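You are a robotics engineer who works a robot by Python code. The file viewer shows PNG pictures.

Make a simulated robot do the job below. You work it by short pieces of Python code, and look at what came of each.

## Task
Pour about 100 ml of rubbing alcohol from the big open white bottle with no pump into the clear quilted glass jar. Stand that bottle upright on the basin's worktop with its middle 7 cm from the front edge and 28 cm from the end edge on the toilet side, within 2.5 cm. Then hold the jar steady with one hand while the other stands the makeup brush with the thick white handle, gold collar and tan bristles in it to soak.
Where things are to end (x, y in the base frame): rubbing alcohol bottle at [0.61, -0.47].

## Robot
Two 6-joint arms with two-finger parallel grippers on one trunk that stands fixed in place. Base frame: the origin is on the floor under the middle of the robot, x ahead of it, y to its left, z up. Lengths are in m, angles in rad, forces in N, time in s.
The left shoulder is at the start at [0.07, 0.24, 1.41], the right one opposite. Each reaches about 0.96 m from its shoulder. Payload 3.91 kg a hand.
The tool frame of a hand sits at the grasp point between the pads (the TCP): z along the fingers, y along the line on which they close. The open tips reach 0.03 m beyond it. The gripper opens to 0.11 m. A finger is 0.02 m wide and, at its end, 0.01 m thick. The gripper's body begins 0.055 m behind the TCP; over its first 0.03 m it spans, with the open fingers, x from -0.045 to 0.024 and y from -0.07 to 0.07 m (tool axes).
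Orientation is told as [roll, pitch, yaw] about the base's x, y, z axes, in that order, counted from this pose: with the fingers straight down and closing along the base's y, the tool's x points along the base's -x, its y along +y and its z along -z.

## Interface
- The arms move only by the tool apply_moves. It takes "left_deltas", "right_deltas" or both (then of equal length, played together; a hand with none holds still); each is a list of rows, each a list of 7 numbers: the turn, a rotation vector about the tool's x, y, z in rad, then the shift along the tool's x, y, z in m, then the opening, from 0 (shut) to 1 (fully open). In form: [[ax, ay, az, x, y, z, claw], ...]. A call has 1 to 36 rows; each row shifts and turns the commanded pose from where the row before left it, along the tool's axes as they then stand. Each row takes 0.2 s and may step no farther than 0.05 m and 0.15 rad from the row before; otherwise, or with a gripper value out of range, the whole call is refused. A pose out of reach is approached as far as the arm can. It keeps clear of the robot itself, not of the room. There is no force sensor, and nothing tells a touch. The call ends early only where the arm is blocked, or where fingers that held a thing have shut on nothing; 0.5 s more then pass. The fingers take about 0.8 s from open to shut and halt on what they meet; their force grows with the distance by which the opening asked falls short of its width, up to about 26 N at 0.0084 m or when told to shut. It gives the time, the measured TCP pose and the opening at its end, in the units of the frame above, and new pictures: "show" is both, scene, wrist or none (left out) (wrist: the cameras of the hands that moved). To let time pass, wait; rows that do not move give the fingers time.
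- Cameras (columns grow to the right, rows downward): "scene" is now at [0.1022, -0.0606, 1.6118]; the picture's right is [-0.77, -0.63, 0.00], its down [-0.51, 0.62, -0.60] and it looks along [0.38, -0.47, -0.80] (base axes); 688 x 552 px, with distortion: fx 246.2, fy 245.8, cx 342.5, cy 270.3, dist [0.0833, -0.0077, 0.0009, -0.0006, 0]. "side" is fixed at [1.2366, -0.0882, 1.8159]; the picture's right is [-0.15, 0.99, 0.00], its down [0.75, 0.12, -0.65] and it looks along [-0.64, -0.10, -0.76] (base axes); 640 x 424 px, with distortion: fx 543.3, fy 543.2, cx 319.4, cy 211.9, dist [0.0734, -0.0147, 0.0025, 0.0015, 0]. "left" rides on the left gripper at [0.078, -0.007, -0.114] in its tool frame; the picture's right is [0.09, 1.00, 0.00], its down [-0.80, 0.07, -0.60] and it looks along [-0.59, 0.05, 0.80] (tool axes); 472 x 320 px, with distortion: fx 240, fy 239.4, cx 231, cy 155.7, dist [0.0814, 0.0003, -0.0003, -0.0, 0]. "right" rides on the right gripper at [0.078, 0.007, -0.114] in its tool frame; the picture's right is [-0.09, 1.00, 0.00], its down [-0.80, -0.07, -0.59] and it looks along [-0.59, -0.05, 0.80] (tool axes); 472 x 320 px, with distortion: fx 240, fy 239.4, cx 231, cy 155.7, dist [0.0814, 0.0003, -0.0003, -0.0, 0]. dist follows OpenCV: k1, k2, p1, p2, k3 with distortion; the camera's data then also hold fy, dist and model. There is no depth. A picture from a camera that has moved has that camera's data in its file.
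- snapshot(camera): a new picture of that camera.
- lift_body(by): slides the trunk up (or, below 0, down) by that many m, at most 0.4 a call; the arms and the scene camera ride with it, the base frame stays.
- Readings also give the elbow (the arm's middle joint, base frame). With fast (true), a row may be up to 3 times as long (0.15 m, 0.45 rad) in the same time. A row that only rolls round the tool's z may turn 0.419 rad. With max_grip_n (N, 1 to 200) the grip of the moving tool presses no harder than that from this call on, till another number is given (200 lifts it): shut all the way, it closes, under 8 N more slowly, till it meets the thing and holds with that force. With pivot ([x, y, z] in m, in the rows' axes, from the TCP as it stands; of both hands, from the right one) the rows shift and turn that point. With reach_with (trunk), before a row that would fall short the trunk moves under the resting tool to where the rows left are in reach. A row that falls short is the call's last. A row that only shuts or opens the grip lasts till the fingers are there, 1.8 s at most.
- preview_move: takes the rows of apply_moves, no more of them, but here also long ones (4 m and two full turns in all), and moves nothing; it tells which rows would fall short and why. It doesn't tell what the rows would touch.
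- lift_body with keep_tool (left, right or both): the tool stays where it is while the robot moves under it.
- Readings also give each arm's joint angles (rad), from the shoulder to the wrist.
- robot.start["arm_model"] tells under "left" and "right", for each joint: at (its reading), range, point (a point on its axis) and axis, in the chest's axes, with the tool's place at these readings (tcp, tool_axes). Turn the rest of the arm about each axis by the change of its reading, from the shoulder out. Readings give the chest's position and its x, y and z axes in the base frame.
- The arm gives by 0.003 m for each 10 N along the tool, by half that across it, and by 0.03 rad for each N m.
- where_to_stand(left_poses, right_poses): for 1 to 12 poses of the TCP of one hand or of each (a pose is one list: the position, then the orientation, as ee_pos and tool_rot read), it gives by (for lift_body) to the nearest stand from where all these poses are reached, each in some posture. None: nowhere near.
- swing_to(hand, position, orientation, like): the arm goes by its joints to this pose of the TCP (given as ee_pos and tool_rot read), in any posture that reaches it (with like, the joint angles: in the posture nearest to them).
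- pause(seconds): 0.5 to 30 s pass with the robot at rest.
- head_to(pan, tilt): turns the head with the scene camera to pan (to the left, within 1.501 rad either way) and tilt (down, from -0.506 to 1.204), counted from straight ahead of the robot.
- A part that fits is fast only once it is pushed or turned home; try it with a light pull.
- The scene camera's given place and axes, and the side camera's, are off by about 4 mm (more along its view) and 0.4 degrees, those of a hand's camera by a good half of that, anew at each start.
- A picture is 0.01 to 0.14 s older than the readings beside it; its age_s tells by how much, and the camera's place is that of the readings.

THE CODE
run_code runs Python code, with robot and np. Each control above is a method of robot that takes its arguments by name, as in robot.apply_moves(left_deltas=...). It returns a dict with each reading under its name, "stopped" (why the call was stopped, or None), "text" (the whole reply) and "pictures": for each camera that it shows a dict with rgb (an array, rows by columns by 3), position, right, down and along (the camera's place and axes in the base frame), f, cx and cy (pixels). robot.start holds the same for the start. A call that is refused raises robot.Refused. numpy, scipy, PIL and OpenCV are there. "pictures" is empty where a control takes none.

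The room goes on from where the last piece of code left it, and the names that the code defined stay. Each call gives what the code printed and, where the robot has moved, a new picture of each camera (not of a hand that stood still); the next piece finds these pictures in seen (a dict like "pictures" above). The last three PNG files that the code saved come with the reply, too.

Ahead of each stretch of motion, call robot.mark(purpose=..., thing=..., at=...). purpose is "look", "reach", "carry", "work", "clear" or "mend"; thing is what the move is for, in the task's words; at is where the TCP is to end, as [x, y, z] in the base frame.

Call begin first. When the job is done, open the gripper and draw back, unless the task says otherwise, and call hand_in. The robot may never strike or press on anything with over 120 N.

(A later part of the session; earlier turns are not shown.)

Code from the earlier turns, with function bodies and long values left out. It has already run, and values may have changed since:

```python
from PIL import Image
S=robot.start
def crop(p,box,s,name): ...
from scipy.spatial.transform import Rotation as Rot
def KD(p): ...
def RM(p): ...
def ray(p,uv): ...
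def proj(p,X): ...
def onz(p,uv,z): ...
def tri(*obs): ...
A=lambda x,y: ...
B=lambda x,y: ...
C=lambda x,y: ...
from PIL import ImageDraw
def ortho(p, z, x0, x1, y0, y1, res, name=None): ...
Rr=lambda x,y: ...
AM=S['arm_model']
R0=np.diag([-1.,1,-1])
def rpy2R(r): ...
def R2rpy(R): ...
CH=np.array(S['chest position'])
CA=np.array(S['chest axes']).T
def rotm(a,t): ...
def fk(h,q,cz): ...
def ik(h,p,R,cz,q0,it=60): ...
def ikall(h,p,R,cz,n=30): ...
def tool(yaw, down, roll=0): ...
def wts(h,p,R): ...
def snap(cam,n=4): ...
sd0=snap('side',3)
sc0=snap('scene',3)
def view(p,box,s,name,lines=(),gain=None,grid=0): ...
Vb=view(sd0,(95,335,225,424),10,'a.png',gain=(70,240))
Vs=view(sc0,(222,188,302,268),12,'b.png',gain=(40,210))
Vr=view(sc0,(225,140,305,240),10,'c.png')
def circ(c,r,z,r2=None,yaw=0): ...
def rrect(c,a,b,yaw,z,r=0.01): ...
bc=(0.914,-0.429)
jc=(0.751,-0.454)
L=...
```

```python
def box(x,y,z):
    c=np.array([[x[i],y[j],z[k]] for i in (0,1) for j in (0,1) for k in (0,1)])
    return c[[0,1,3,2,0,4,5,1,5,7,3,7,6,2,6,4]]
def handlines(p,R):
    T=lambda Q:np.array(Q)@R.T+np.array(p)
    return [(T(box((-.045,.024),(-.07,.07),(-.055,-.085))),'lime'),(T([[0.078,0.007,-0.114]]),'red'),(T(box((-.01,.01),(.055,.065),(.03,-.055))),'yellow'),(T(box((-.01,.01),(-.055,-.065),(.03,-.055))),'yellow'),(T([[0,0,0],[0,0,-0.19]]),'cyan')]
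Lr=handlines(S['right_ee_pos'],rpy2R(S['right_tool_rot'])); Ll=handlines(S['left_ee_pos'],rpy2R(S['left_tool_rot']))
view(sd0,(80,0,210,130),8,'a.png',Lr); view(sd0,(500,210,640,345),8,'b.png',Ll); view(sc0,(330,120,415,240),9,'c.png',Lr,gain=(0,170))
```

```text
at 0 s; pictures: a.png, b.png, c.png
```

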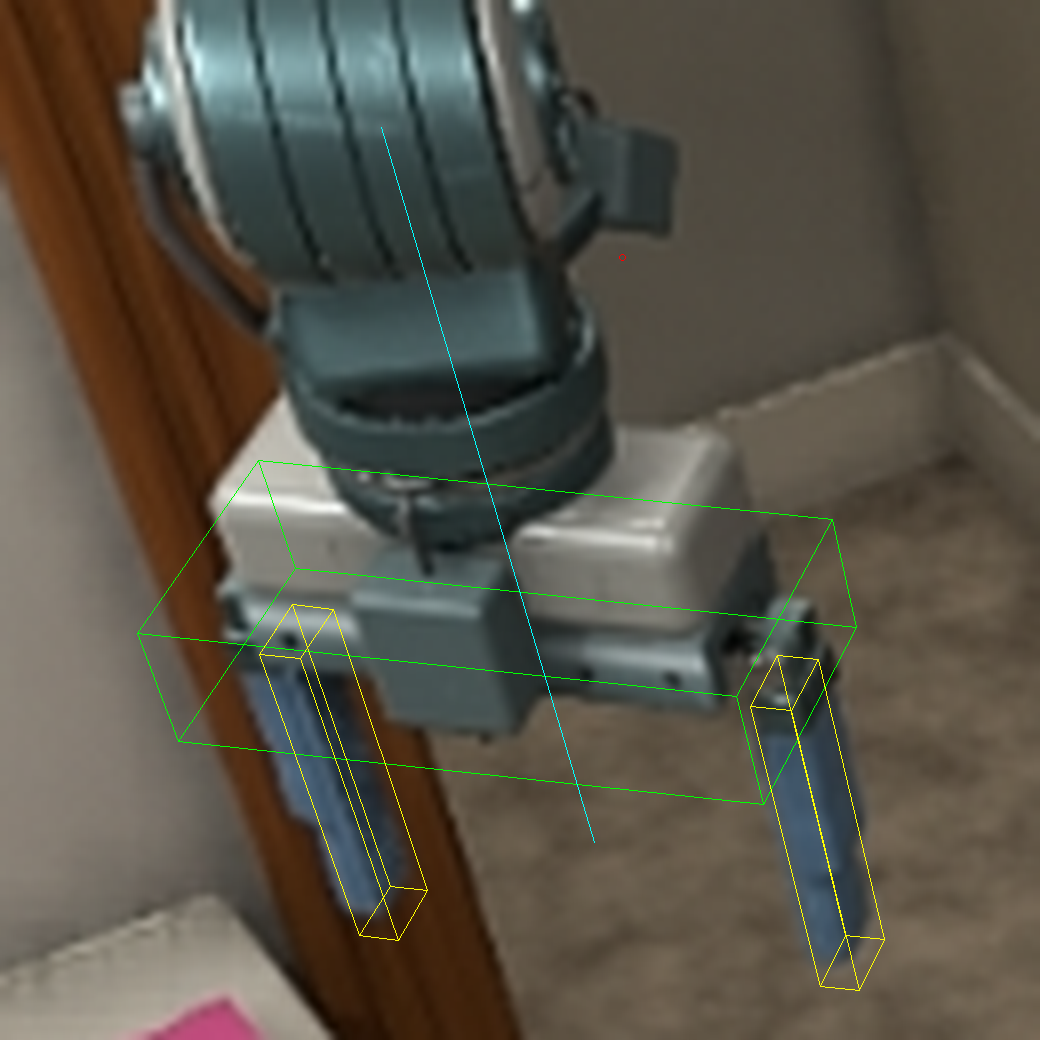

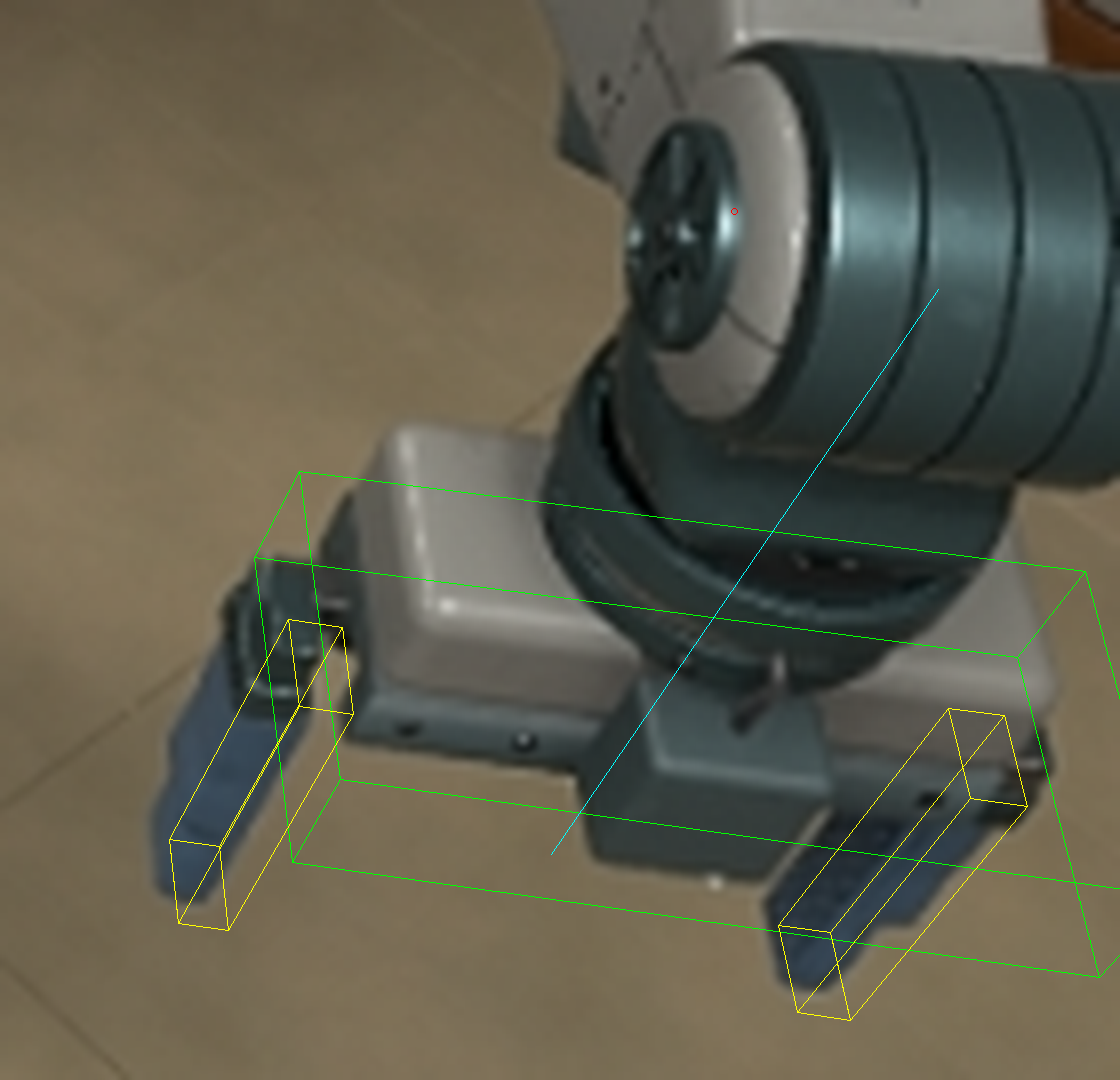

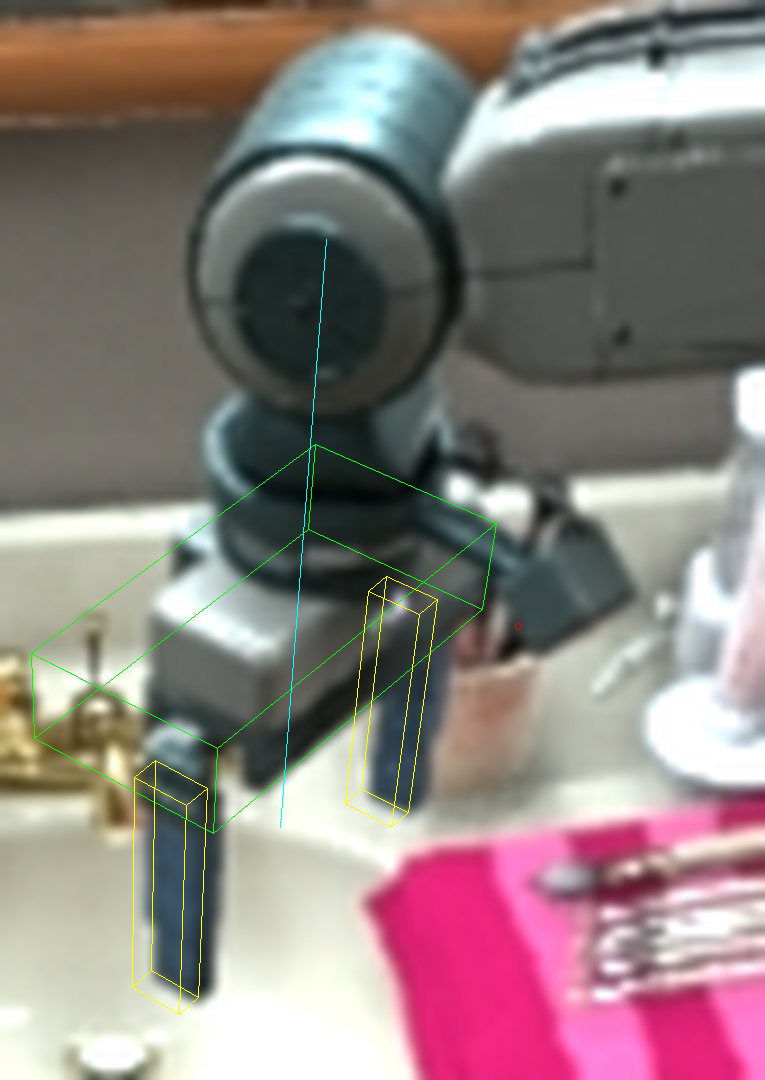

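```python
Rg=tool(0,36,180)
def show(n,h,p,R,cz):
    print(n,cz,[ (q.round(2).tolist(), fk(h,q,cz)[2][3].round(2).tolist()) for q in ikall(h,np.array(p),R,cz,14)])
for cz in (1.30,1.24):
    show('grasp','right',[0.897,-0.425,0.935],Rg,cz)
    show('lift','right',[0.88,-0.425,1.06],Rg,cz)
    for hd in (0,-20):
        Rp=rotm([0,0,1],np.radians(hd))@rotm([-1,0,0],np.radians(95))
        lip=np.array([0.755,-0.455,0.925]); p=lip+Rp@np.array([-0.022,0,-0.076])
        show('pour%d'%hd,'right',p,Rp@Rg,cz)
    show('place','right',[0.59,-0.46,0.935],tool(-45,36,180),cz)
    show('brush','right',[0.34,-0.76,0.84],tool(120,90,0),cz)
    show('handR','right',[0.58,-0.2,0.95],tool(80,50,0),cz)
    show('handL','left',[0.59,-0.14,1.0],tool(-90,20,180),cz)
    show('jar','right',[0.75,-0.45,0.865],tool(-45,35,180),cz)
    show('meetR','right',[0.62,-0.08,0.87],tool(30,35,180),cz)
    show('meetL','left',[0.62,-0.06,0.95],tool(-70,60,180),cz)
    show('meetL2','left',[0.62,-0.06,1.06],tool(-70,60,180),cz)
print(wts('right',[0.897,-0.425,0.935],Rg))
```

```text
grasp 1.3 [([0.9, 0.26, 0.0, 0.65, -2.7, 0.65, 2.79], [0.39, -0.35, 1.07]), ([0.9, 0.26, 0.0, 0.65, 0.44, -0.65, -0.35], [0.39, -0.35, 1.07])]
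lift 1.3 [([0.89, 0.3, 0.0, 1.01, -2.78, 0.98, 2.95], [0.39, -0.36, 1.07]), ([0.89, 0.3, 0.0, 1.01, 0.37, -0.98, -0.19], [0.39, -0.36, 1.07])]
pour0 1.3 [([0.35, 0.33, 0.0, 1.2, -1.38, -0.51, 0.03], [0.22, -0.37, 0.94])]
pour-20 1.3 [([0.4, 0.22, 0.0, 1.17, -1.43, -0.89, -0.04], [0.24, -0.33, 0.94])]
place 1.3 [([0.14, 0.34, 0.0, 1.85, -0.33, -1.33, 0.82], [0.14, -0.38, 0.92]), ([0.14, 0.34, 0.0, 1.85, 2.81, 1.33, -2.32], [0.14, -0.38, 0.92])]
brush 1.3 [([-0.43, 1.32, 0.0, 1.27, -1.68, 1.09, -2.43], [0.05, -0.64, 1.2]), ([-0.43, 1.32, 0.0, 1.27, 1.46, -1.09, 0.71], [0.05, -0.64, 1.2]), ([-1.15, 1.82, 0.0, 1.27, -0.82, 0.58, -2.65], [0.17, -0.64, 1.32])]
handR 1.3 [([0.38, 0.21, 0.0, 1.71, 0.94, -1.83, 2.06], [0.24, -0.33, 0.94]), ([0.38, 0.21, 0.0, 1.71, -2.2, 1.84, -1.08], [0.24, -0.33, 0.94])]
handL 1.3 []
jar 1.3 [([0.5, 0.18, 0.0, 1.17, -0.55, -0.98, 0.9], [0.28, -0.31, 0.96]), ([0.5, 0.18, 0.0, 1.17, 2.59, 0.98, -2.24], [0.28, -0.31, 0.96])]
meetR 1.3 [([0.11, -0.22, 0.0, 1.73, -2.84, 1.02, 2.5], [0.13, -0.15, 0.91]), ([0.11, -0.22, 0.0, 1.73, 0.31, -1.02, -0.65], [0.13, -0.15, 0.91])]
meetL 1.3 []
meetL2 1.3 []
grasp 1.24 [([0.9, 0.28, 0.0, 0.81, -2.75, 0.8, 2.87], [0.39, -0.35, 1.01]), ([0.9, 0.28, 0.0, 0.81, 0.39, -0.8, -0.27], [0.39, -0.35, 1.01])]
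lift 1.24 [([0.95, 0.31, 0.0, 1.06, -2.79, 1.1, 2.97], [0.4, -0.37, 1.03]), ([0.95, 0.31, 0.0, 1.06, 0.35, -1.1, -0.17], [0.4, -0.37, 1.03])]
pour0 1.24 [([0.35, 0.36, 0.0, 1.35, 2.05, 0.55, 2.87], [0.22, -0.39, 0.89]), ([0.35, 0.36, 0.0, 1.35, -1.09, -0.55, -0.27], [0.22, -0.38, 0.89])]
pour-20 1.24 [([0.4, 0.24, 0.0, 1.33, 1.85, 0.92, 2.9], [0.24, -0.34, 0.88]), ([0.4, 0.24, 0.0, 1.33, -1.29, -0.92, -0.24], [0.24, -0.34, 0.88])]
place 1.24 [([0.21, 0.38, 0.0, 1.95, -0.28, -1.48, 0.77], [0.17, -0.39, 0.87])]
brush 1.24 []
handR 1.24 [([0.45, 0.23, 0.0, 1.79, -2.15, 1.93, -0.96], [0.26, -0.33, 0.89]), ([0.45, 0.23, 0.0, 1.78, 0.99, -1.93, 2.18], [0.26, -0.33, 0.89])]
handL 1.24 []
jar 1.24 [([0.52, 0.19, 0.0, 1.3, -0.49, -1.11, 0.81], [0.29, -0.32, 0.9]), ([0.52, 0.19, 0.0, 1.31, 2.66, 1.11, -2.34], [0.29, -0.32, 0.9])]
meetR 1.24 [([0.15, -0.25, 0.0, 1.85, 0.25, -1.17, -0.59], [0.15, -0.14, 0.85])]
meetL 1.24 []
meetL2 1.24 []
by: -0.3
at 0 s; pictures: scene, side
```

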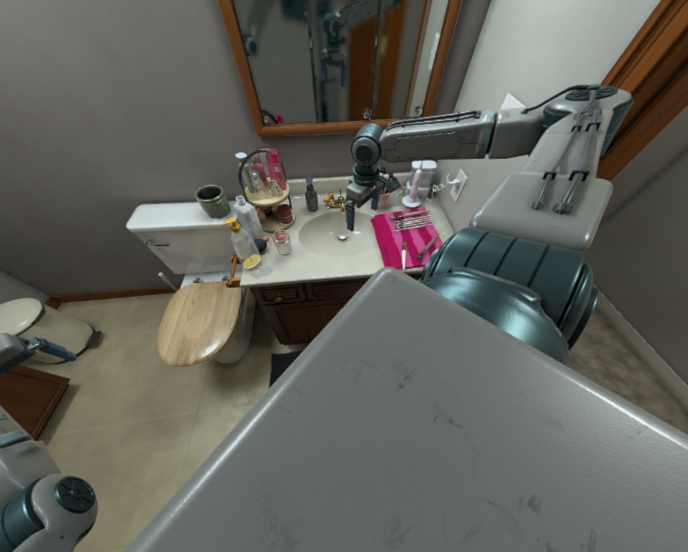

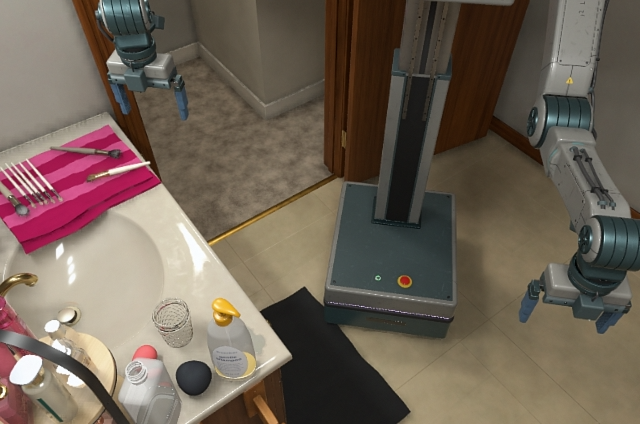

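```python
from scipy.interpolate import PchipInterpolator, CubicSpline
from scipy.spatial.transform import RotationSpline
ST=dict(S)
def upd(r):
    for k,v in r.items():
        if k!='pictures': ST[k]=v
    return r
def pose(h): return np.array(ST[h+'_ee_pos'],float), rpy2R(ST[h+'_tool_rot'])
GR={'left':1.0,'right':1.0}
def mkpath(h,wps,v=0.04,w=0.12,n=None,start=None,ramp=3):
    p0,R0_=start or pose(h); W=[(p0,R0_,GR[h])]
    for x in wps: W.append((np.array(x[0],float),x[1],x[2] if len(x)>2 and x[2] is not None else W[-1][2]))
    s=[0]
    for a,b in zip(W,W[1:]): s.append(s[-1]+max(np.linalg.norm(a[0]-b[0])/v,Rot.from_matrix(a[1].T@b[1]).magnitude()/w,0.05))
    s=np.array(s); fp=PchipInterpolator(s,np.array([x[0] for x in W])); fr=RotationSpline(s,Rot.from_matrix([x[1] for x in W])); fg=PchipInterpolator(s,[x[2] for x in W])
    if n is None: n=int(np.ceil(s[-1]+ramp-1))
    k=np.arange(n)+.5; sp=np.minimum(1,np.minimum(k+.5,n-k+.5)/ramp); u=np.cumsum(sp)/sp.sum()*s[-1]
    return [(fp(t),fr(t).as_matrix(),float(np.clip(fg(t),0,1))) for t in np.minimum(u,s[-1])]
def rows(h,path,start=None):
    p,R=start or pose(h); out=[]
    for q,Q,g in path:
        out.append([float(x) for x in np.r_[Rot.from_matrix(R.T@Q).as_rotvec(),R.T@(q-p),g]]); p,R=q,Q
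    return out
def track(h,path,q0=None,cz=None,every=3):
    q=np.array(ST[h+'_joint angles'] if q0 is None else q0); cz=cz or ST['chest position'][2]
    for i,(p,R,g) in enumerate(path):
        q1,e=ik(h,p,R,cz,q); dq=np.abs(q1-q).max(); q=q1
        if i%every==0 or i==len(path)-1 or e>1e-3 or dq>0.3:
            pts=fk(h,q,cz)[2]; print(i,p.round(3),q.round(2),'el',pts[3].round(2),'wr',pts[5].round(2),'e%.4f dq%.2f'%(e,dq))
    return q
def brief(r):
    print('stopped',r['stopped'],'t',r['t'],'cz',ST['chest position'][2])
    for h in ('left','right'): print(h,ST[h+'_ee_pos'],ST[h+'_tool_rot'],ST[h+'_opening'],ST[h+'_joint angles'])
def go(right=None,left=None,**kw):
    a={}
    if right is not None: a['right_deltas']=rows('right',right)
    if left is not None: a['left_deltas']=rows('left',left)
    r=upd(robot.apply_moves(**a,**kw))
    if right is not None: GR['right']=right[-1][2]
    if left is not None: GR['left']=left[-1][2]
    brief(r); return r
robot.mark(purpose='reach',thing='rubbing alcohol bottle',at=[0.897,-0.427,0.935])
brief(upd(robot.lift_body(by=-0.10)))
pa=mkpath('right',[((0.70,-0.45,1.005),tool(0,45,180),0.72),((0.80,-0.433,0.98),Rg,0.68)])
track('right',pa)
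print(robot.preview_move(right_deltas=rows('right',pa))['text'])
```

```text
stopped None t 1.9 cz 1.3092
left [0.7255, 0.2392, 0.926] [0.003, 0.001, 0.0] 0.11 [0.777, 0.002, 0.0, 1.091, 0.0, -1.866, 0.0]
right [0.4266, -0.5464, 1.03] [0.0, 0.0, 0.001] 0.11 [-0.232, 1.559, 0.0, 1.922, 1.478, -1.356, 0.36]
0 [ 0.439 -0.54   1.03 ] [-0.05  1.34  0.    1.91  1.32 -1.56  0.33] el [ 0.09 -0.64  1.21] wr [ 0.43 -0.54  1.22] e0.0000 dq0.22
3 [ 0.537 -0.498  1.025] [ 0.22  0.93  0.    1.87  0.92 -1.63  0.24] el [ 0.14 -0.57  1.08] wr [ 0.47 -0.5   1.2 ] e0.0000 dq0.13
6 [ 0.649 -0.462  1.012] [ 0.36  0.63  0.    1.73  0.61 -1.38  0.09] el [ 0.21 -0.48  1.01] wr [ 0.53 -0.46  1.16] e0.0000 dq0.10
9 [ 0.762 -0.438  0.991] [ 0.52  0.42  0.    1.41  0.45 -1.06 -0.07] el [ 0.27 -0.41  1.  ] wr [ 0.61 -0.44  1.11] e0.0000 dq0.13
11 [ 0.8   -0.433  0.98 ] [ 0.59  0.37  0.    1.26  0.43 -0.94 -0.13] el [ 0.3  -0.39  1.  ] wr [ 0.65 -0.43  1.09] e0.0000 dq0.05
every row is in reach
at 2 s; pictures: scene, right, left, side
```

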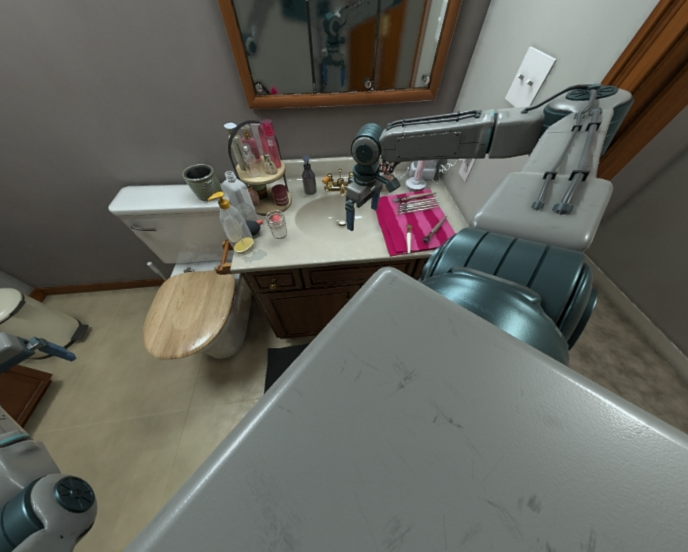

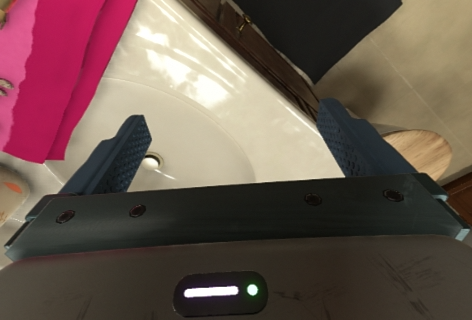

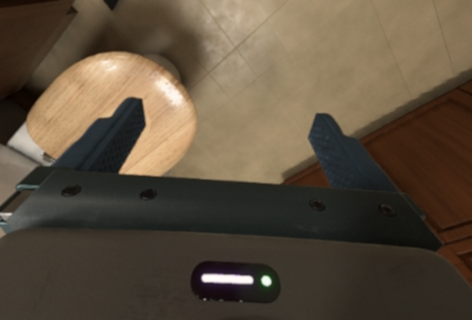

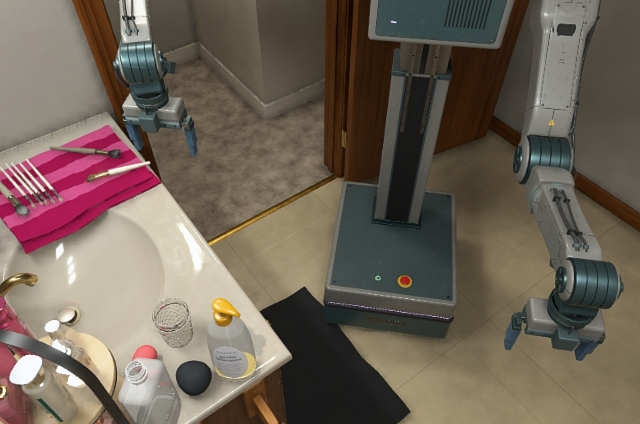

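```python
sc1=snap('scene',3); sd1=snap('side',3); rc1=seen['right']; ST1=dict(ST)
go(right=pa)
rc2=snap('right',3); sd2=snap('side',2); sc2=snap('scene',2); ST2=dict(ST)
print(fk('right',ST['right_joint angles'],ST['chest position'][2])[0])
bc=(0.915,-0.429)
L=[(rrect(bc,0.036,0.027,-2,z),'lime') for z in (0.80,0.86,0.97)]+[(circ(bc,0.013,1.012),'lime'),(circ((0.945,-0.565),0.1,0.97),'red')]
view(rc2,(0,0,472,220),3,'a.png',L); view(rc2,(100,0,372,200),5,'b.png')
```

```text
stopped None t 5.6 cz 1.3091
left [0.725, 0.2392, 0.9246] [0.003, 0.002, 0.0] 0.11 [0.775, 0.0, 0.0, 1.098, -0.002, -1.871, 0.0]
right [0.7979, -0.436, 0.9822] [-0.003, -0.94, -0.001] 0.0761 [0.579, 0.377, 0.0, 1.299, 0.429, -0.956, -0.117]
[ 0.7941 -0.4347  0.9867]
at 6 s; pictures: scene, right, side, a.png, b.png
```

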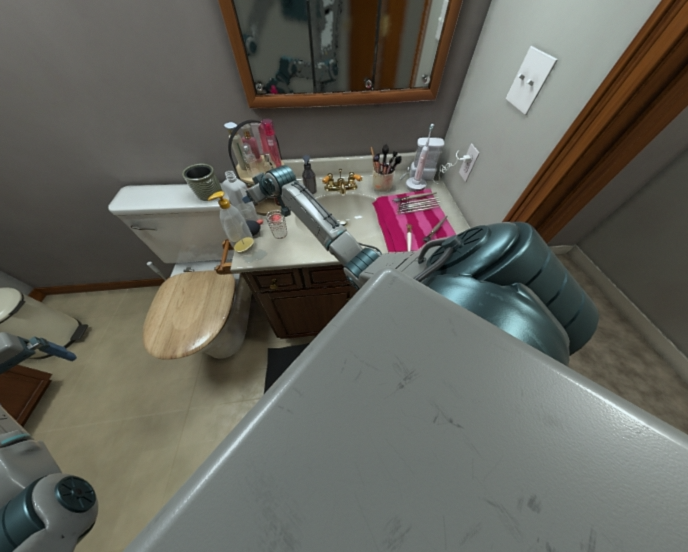

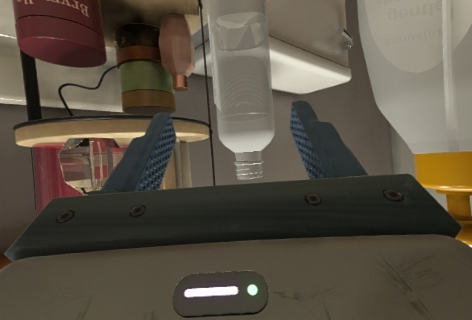

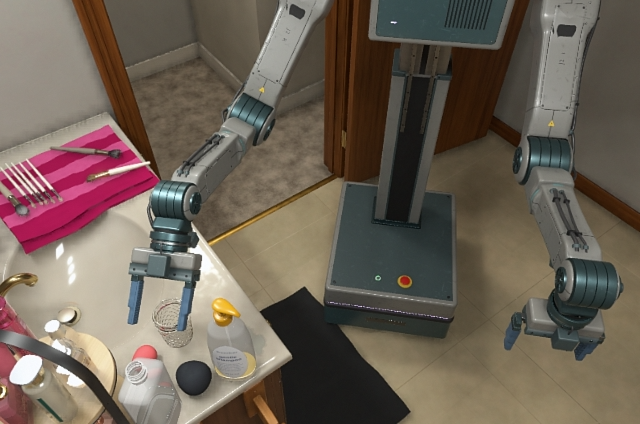

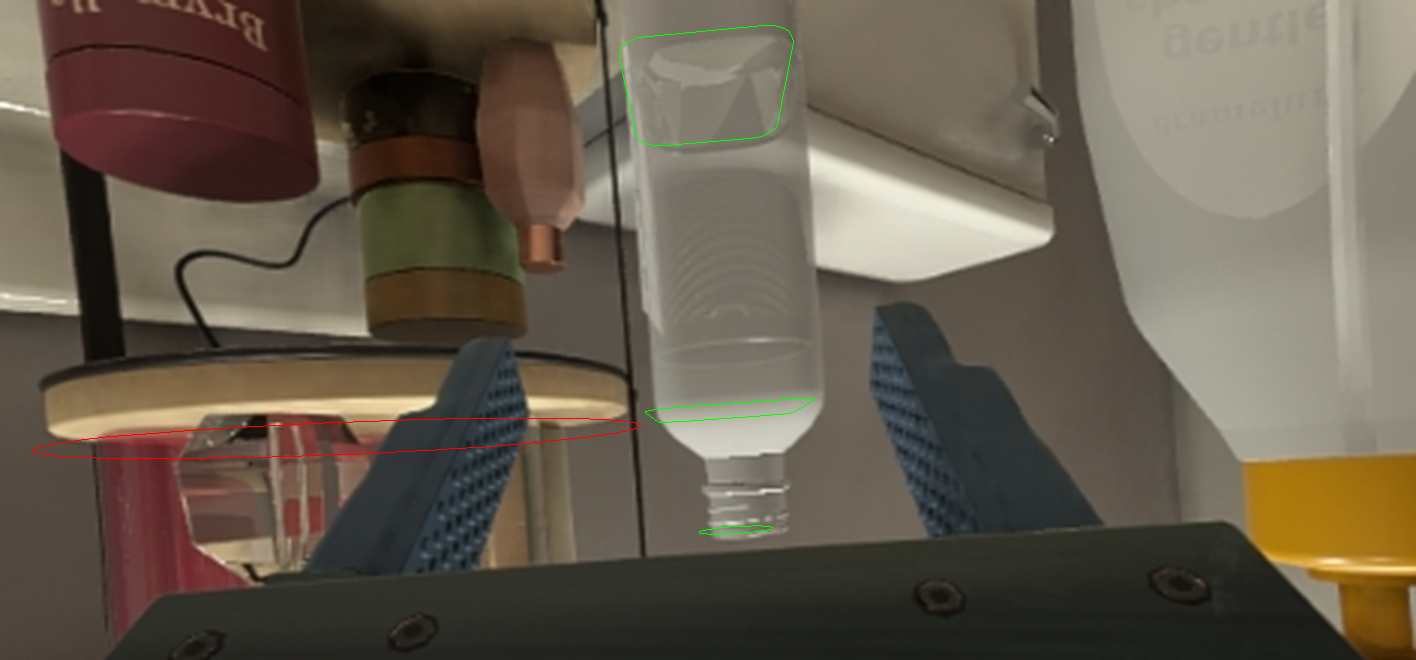

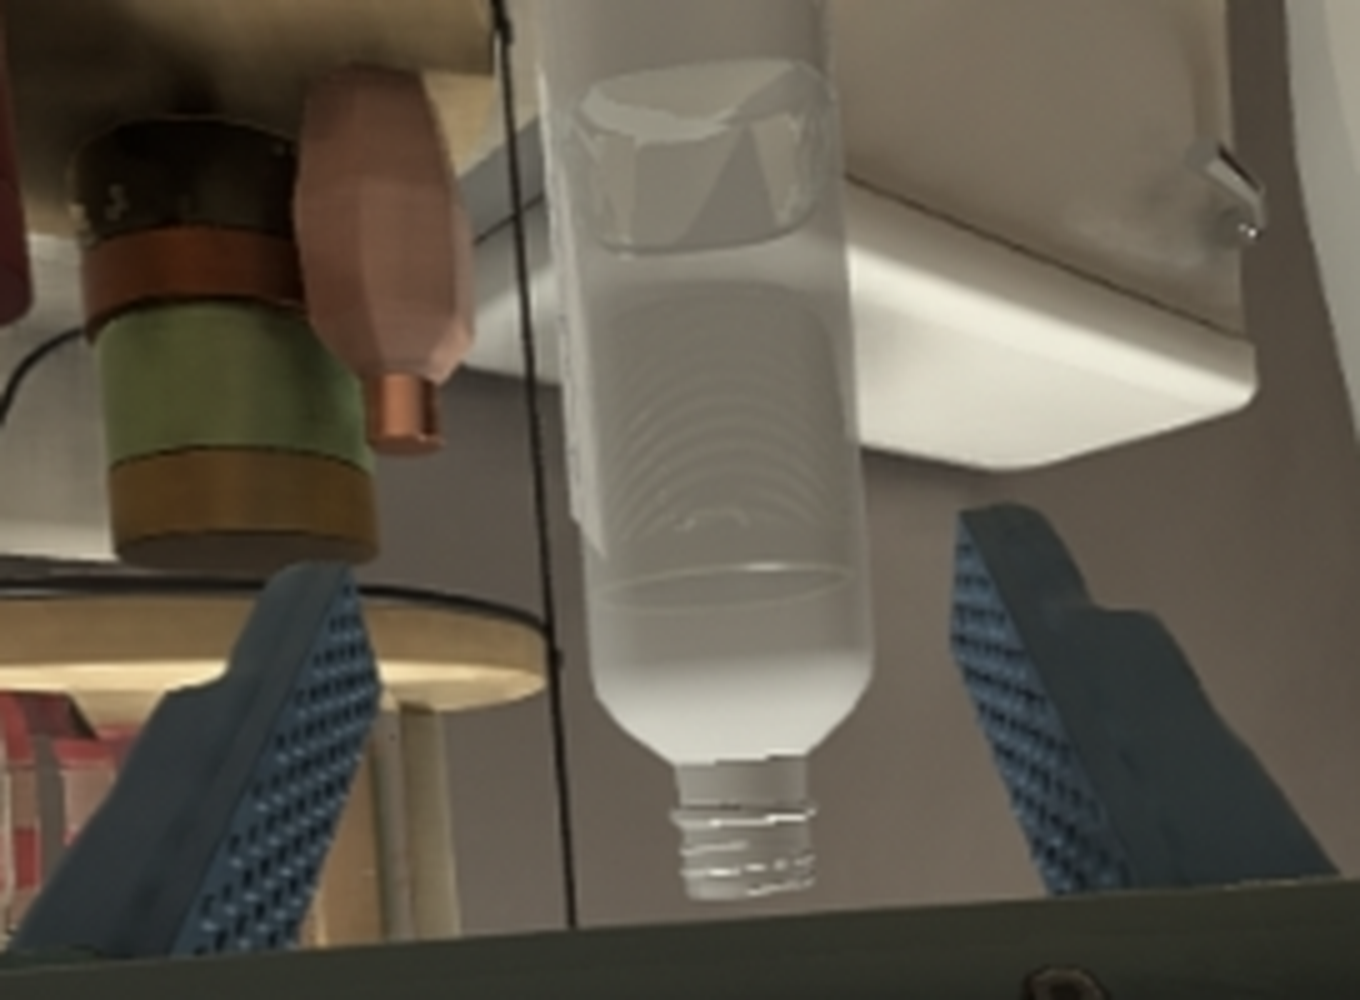

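```python
def onx(p,uv,x):
    o,d=ray(p,uv); return o+d*(x-o[0])/d[0]
Va=lambda x,y:(x/3-.5,y/3-.5); Vb2=lambda x,y:(100+x/5-.5,y/5-.5)
p,R=pose('right'); print('cam in tool',R.T@(rc2['position']-p), RM(rc2)@R)
print('mouth',tri((rc2,Vb2(750,893)),(sd0,Vb(395,355))),tri((rc2,Vb2(750,893)),(sd0,Vb(395,355)),(sc0,Vs(213,120))))
for n,u,x in [('L',Vb2(590,650),0.89),('R',Vb2(872,640),0.89),('L0',Vb2(540,60),0.89),('R0',Vb2(836,60),0.89),('neckL',Vb2(678,780),0.915),('neckR',Vb2(807,775),0.915),('neckbase',Vb2(742,758),0.903),('sh',Vb2(595,685),0.89),('liq near',Vb2(700,64),0.880),('liq far',Vb2(700,250),0.950),('tier bot',Va(300,350),0.85),('tier top',Va(300,396),0.85),('tier edge',Va(628,395),0.93),('tier edge2',Va(46,410),0.88),('rod',Va(632,400),0.98),('perf',Va(350,430),0.88),('pink',Va(583,170),0.92),('pink top',Va(545,270),0.92),('pump',Va(1078,60),0.80),('pump',Va(1130,310),0.80),('pump',Va(1243,462),0.80)]:
    print(n,onx(rc2,u,x))
o=0.0761/2
T=lambda Q:np.array(Q)@R.T+p
view(rc2,(100,80,372,200),5,'a.png',[(T(box((-.01,.01),(o,o+.01),(.03,-.055))),'yellow'),(T(box((-.01,.01),(-o,-o-.01),(.03,-.055))),'yellow')])
view(sd2,(100,230,280,424),6,'b.png',[(T(box((-.01,.01),(o,o+.01),(.03,-.055))),'yellow'),(T(box((-.01,.01),(-o,-o-.01),(.03,-.055))),'yellow'),(T(box((-.024,.024),(-.055,.055),(-.1,-.055))),'lime')])
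```

```text
cam in tool [ 0.077   0.0079 -0.1157] [[-0.089   0.9961  0.0005]
 [-0.8009 -0.0713 -0.5946]
 [-0.5922 -0.0533  0.8041]]
mouth (array([ 0.9188, -0.4252,  1.0153]), [0.0011957671905616883, 0.001195767190561684]) (array([ 0.9154, -0.4277,  1.0132]), [0.0037753445159907635, 0.002250250323890088, 0.004066696047478089])
L [ 0.89  -0.452  0.963]
R [ 0.89   -0.3981  0.9652]
L0 [ 0.89   -0.4532  0.8525]
R0 [ 0.89   -0.3984  0.8582]
neckL [ 0.915  -0.4377  0.9893]
neckR [ 0.915  -0.4104  0.9902]
neckbase [ 0.903  -0.424   0.9857]
sh [ 0.89   -0.4515  0.9698]
liq near [ 0.88   -0.4236  0.8619]
liq far [ 0.95   -0.4252  0.8639]
tier bot [ 0.85   -0.5413  0.9501]
tier top [ 0.85   -0.5424  0.9623]
tier edge [ 0.93   -0.4661  0.9597]
tier edge2 [ 0.88   -0.6362  0.9576]
rod [ 0.98   -0.4716  0.9569]
perf [ 0.88   -0.546   0.9697]
pink [ 0.92   -0.4749  0.8792]
pink top [ 0.92   -0.4916  0.9134]
pump [ 0.8    -0.3609  0.9195]
pump [ 0.8    -0.3537  0.9652]
pump [ 0.8    -0.3366  0.9945]
at 6 s; pictures: a.png, b.png
```

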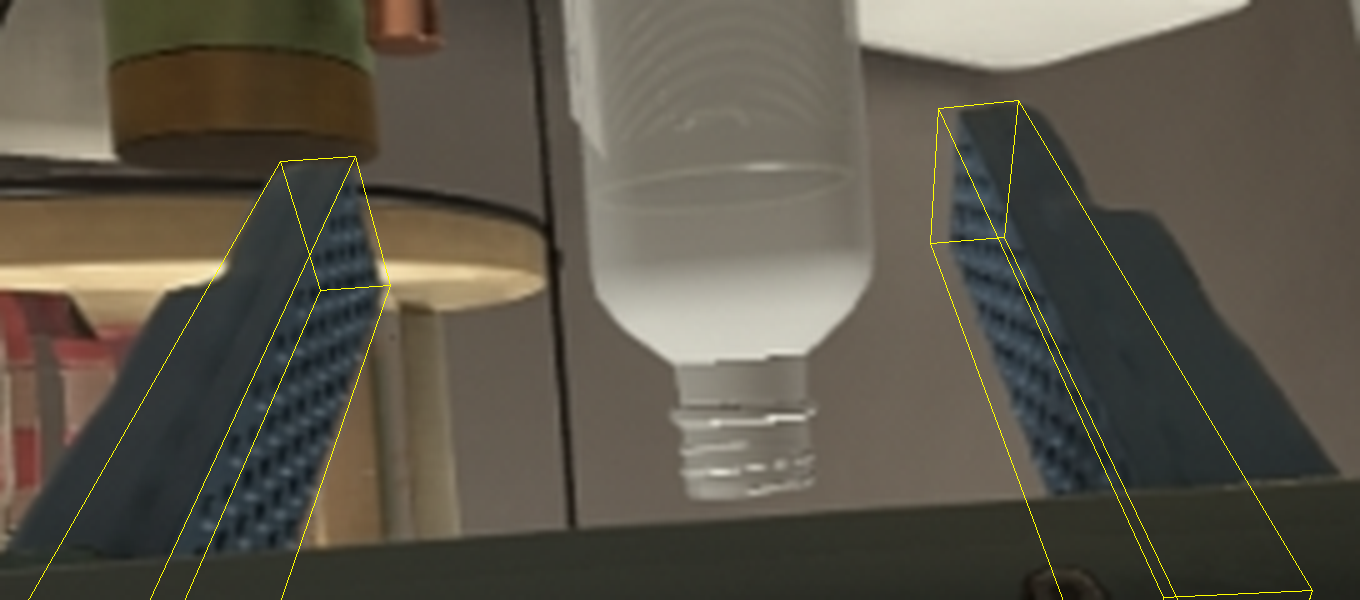

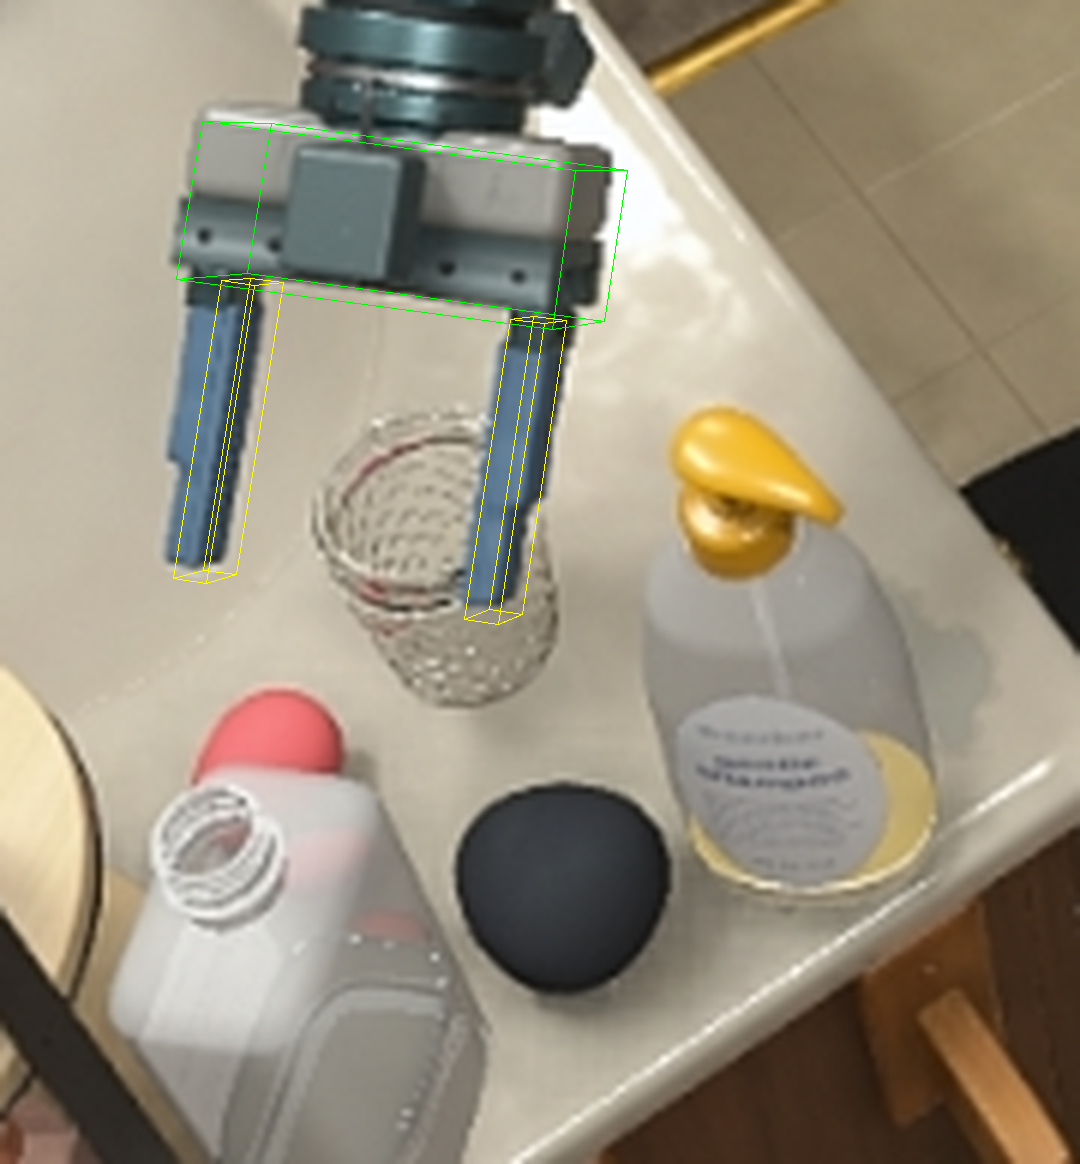

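```python
g=0.069/0.11
pa=mkpath('right',[((0.84,-0.4262,0.966),Rg,g),((0.893,-0.426,0.932),Rg,g)],v=0.02)
go(right=pa)
rc3=snap('right',3); sd3=snap('side',2); ST3=dict(ST)
print(fk('right',ST['right_joint angles'],ST['chest position'][2])[0])
view(rc3,(0,0,472,220),3,'a.png'); view(sd3,(80,270,280,424),6,'b.png')
```

```text
stopped None t 8.0 cz 1.3096
left [0.725, 0.2395, 0.9244] [0.003, 0.002, 0.0] 0.11 [0.773, 0.0, 0.0, 1.1, -0.002, -1.871, 0.0]
right [0.8926, -0.4225, 0.9313] [0.01, -0.945, -0.002] 0.069 [0.862, 0.267, 0.0, 0.689, 0.463, -0.651, -0.353]
[ 0.8897 -0.4234  0.937 ]
at 8 s; pictures: scene, right, side, a.png, b.png
```

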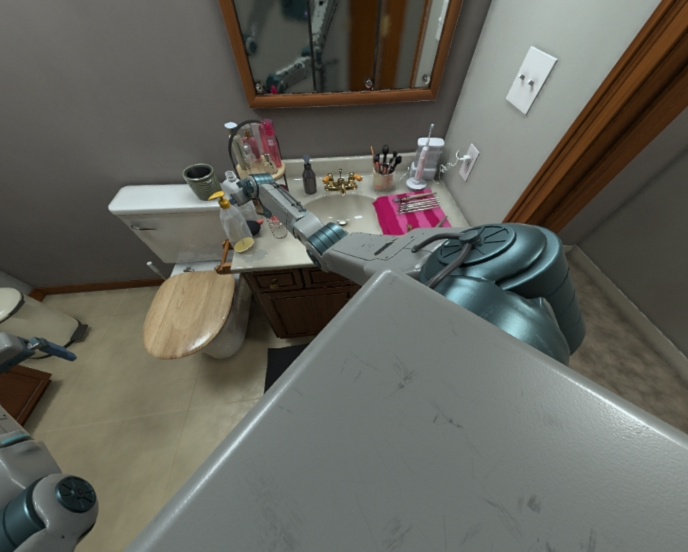

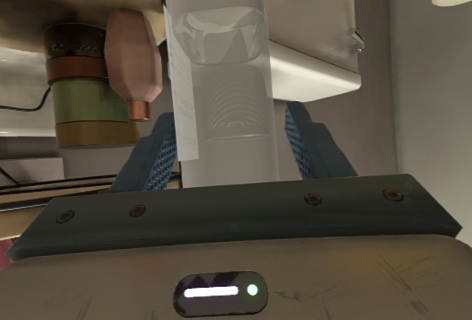

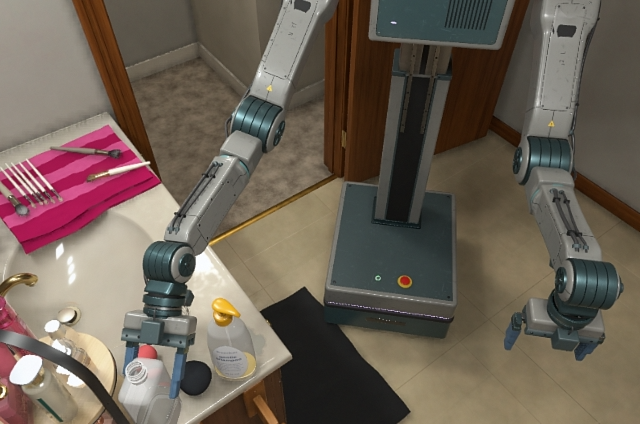

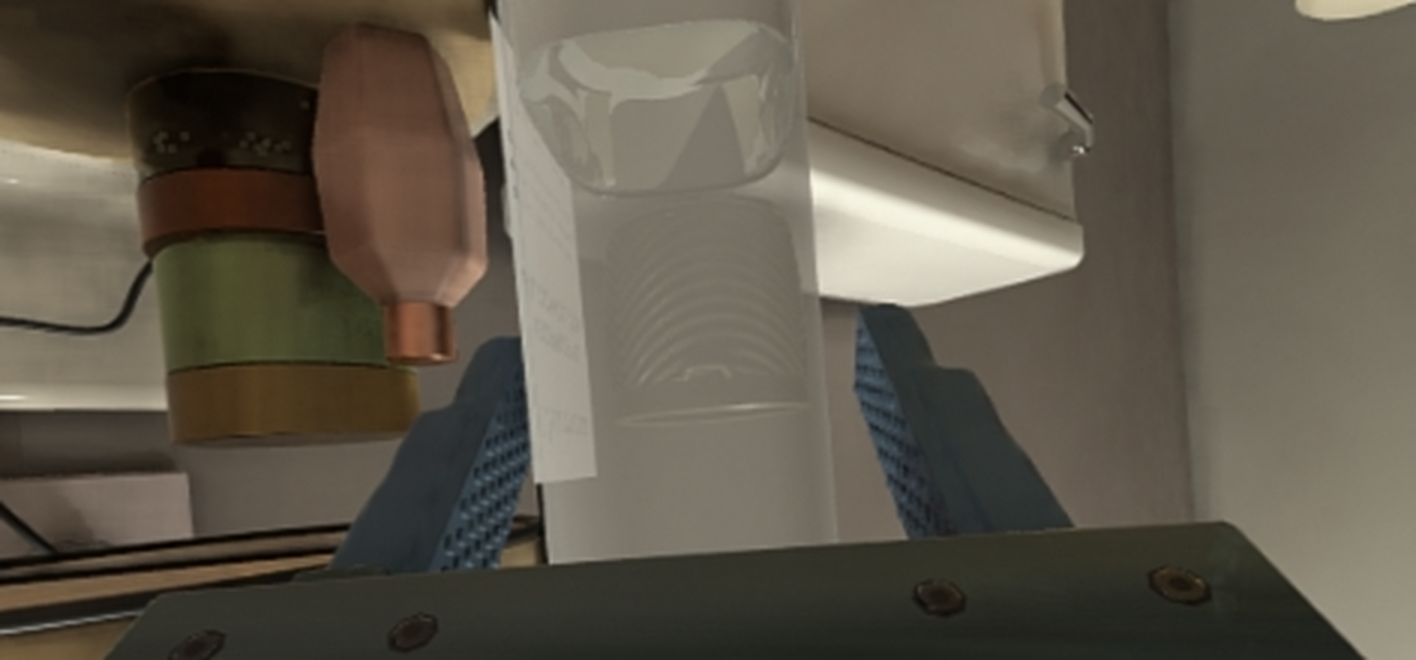

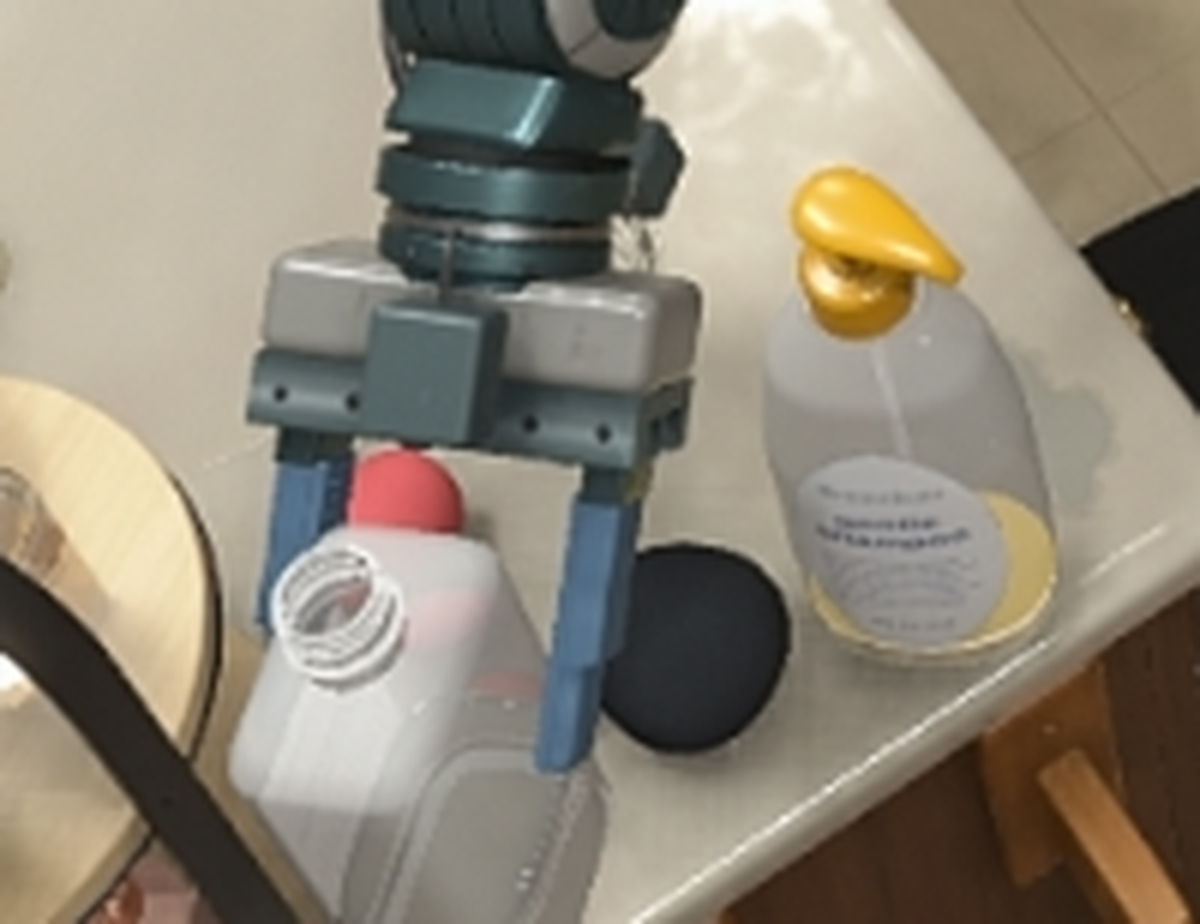

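```python
CMD={'left':(np.array([0.725,0.2393,0.925]),rpy2R([0.003,0.002,0])),
     'right':(np.array([0.8951,-0.423,0.9298]),Rg@rpy2R(ST2['right_tool_rot']).T@Rg)}
def meas(h): return np.array(ST[h+'_ee_pos'],float), rpy2R(ST[h+'_tool_rot'])
def pose(h): return CMD[h]
def go(right=None,left=None,**kw):
    a={}
    if right is not None: a['right_deltas']=rows('right',right)
    if left is not None: a['left_deltas']=rows('left',left)
    r=upd(robot.apply_moves(**a,**kw))
    for h,pa in (('right',right),('left',left)):
        if pa is not None:
            GR[h]=pa[-1][2]; CMD[h]=(np.array(pa[-1][0]),pa[-1][1])
            m=meas(h); print(h,'meas-cmd',m[0]-CMD[h][0],Rot.from_matrix(m[1]@CMD[h][1].T).as_rotvec())
            if r['stopped']: CMD[h]=m
    brief(r); return r
pg=np.array([0.896,-0.4258,0.9295])
go(right=[(pg,Rg,0.58),(pg,Rg,0.0)],max_grip_n=22)
rc4=snap('right',3); sd4=snap('side',2); sc4=snap('scene',2); ST4=dict(ST)
view(rc4,(0,0,472,220),3,'a.png'); view(sd4,(80,270,280,424),6,'b.png')
```

```text
right meas-cmd [-0.0012  0.0002  0.0032] [ 0.0024  0.0065 -0.0008]
stopped None t 9.1 cz 1.3096
left [0.725, 0.2395, 0.9245] [0.003, 0.002, 0.0] 0.11 [0.773, 0.0, 0.0, 1.1, -0.002, -1.871, 0.0]
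right [0.8948, -0.4256, 0.9327] [0.004, -0.936, -0.004] 0.0552 [0.871, 0.267, 0.0, 0.677, 0.445, -0.654, -0.34]
at 9 s; pictures: scene, right, side, a.png, b.png
```

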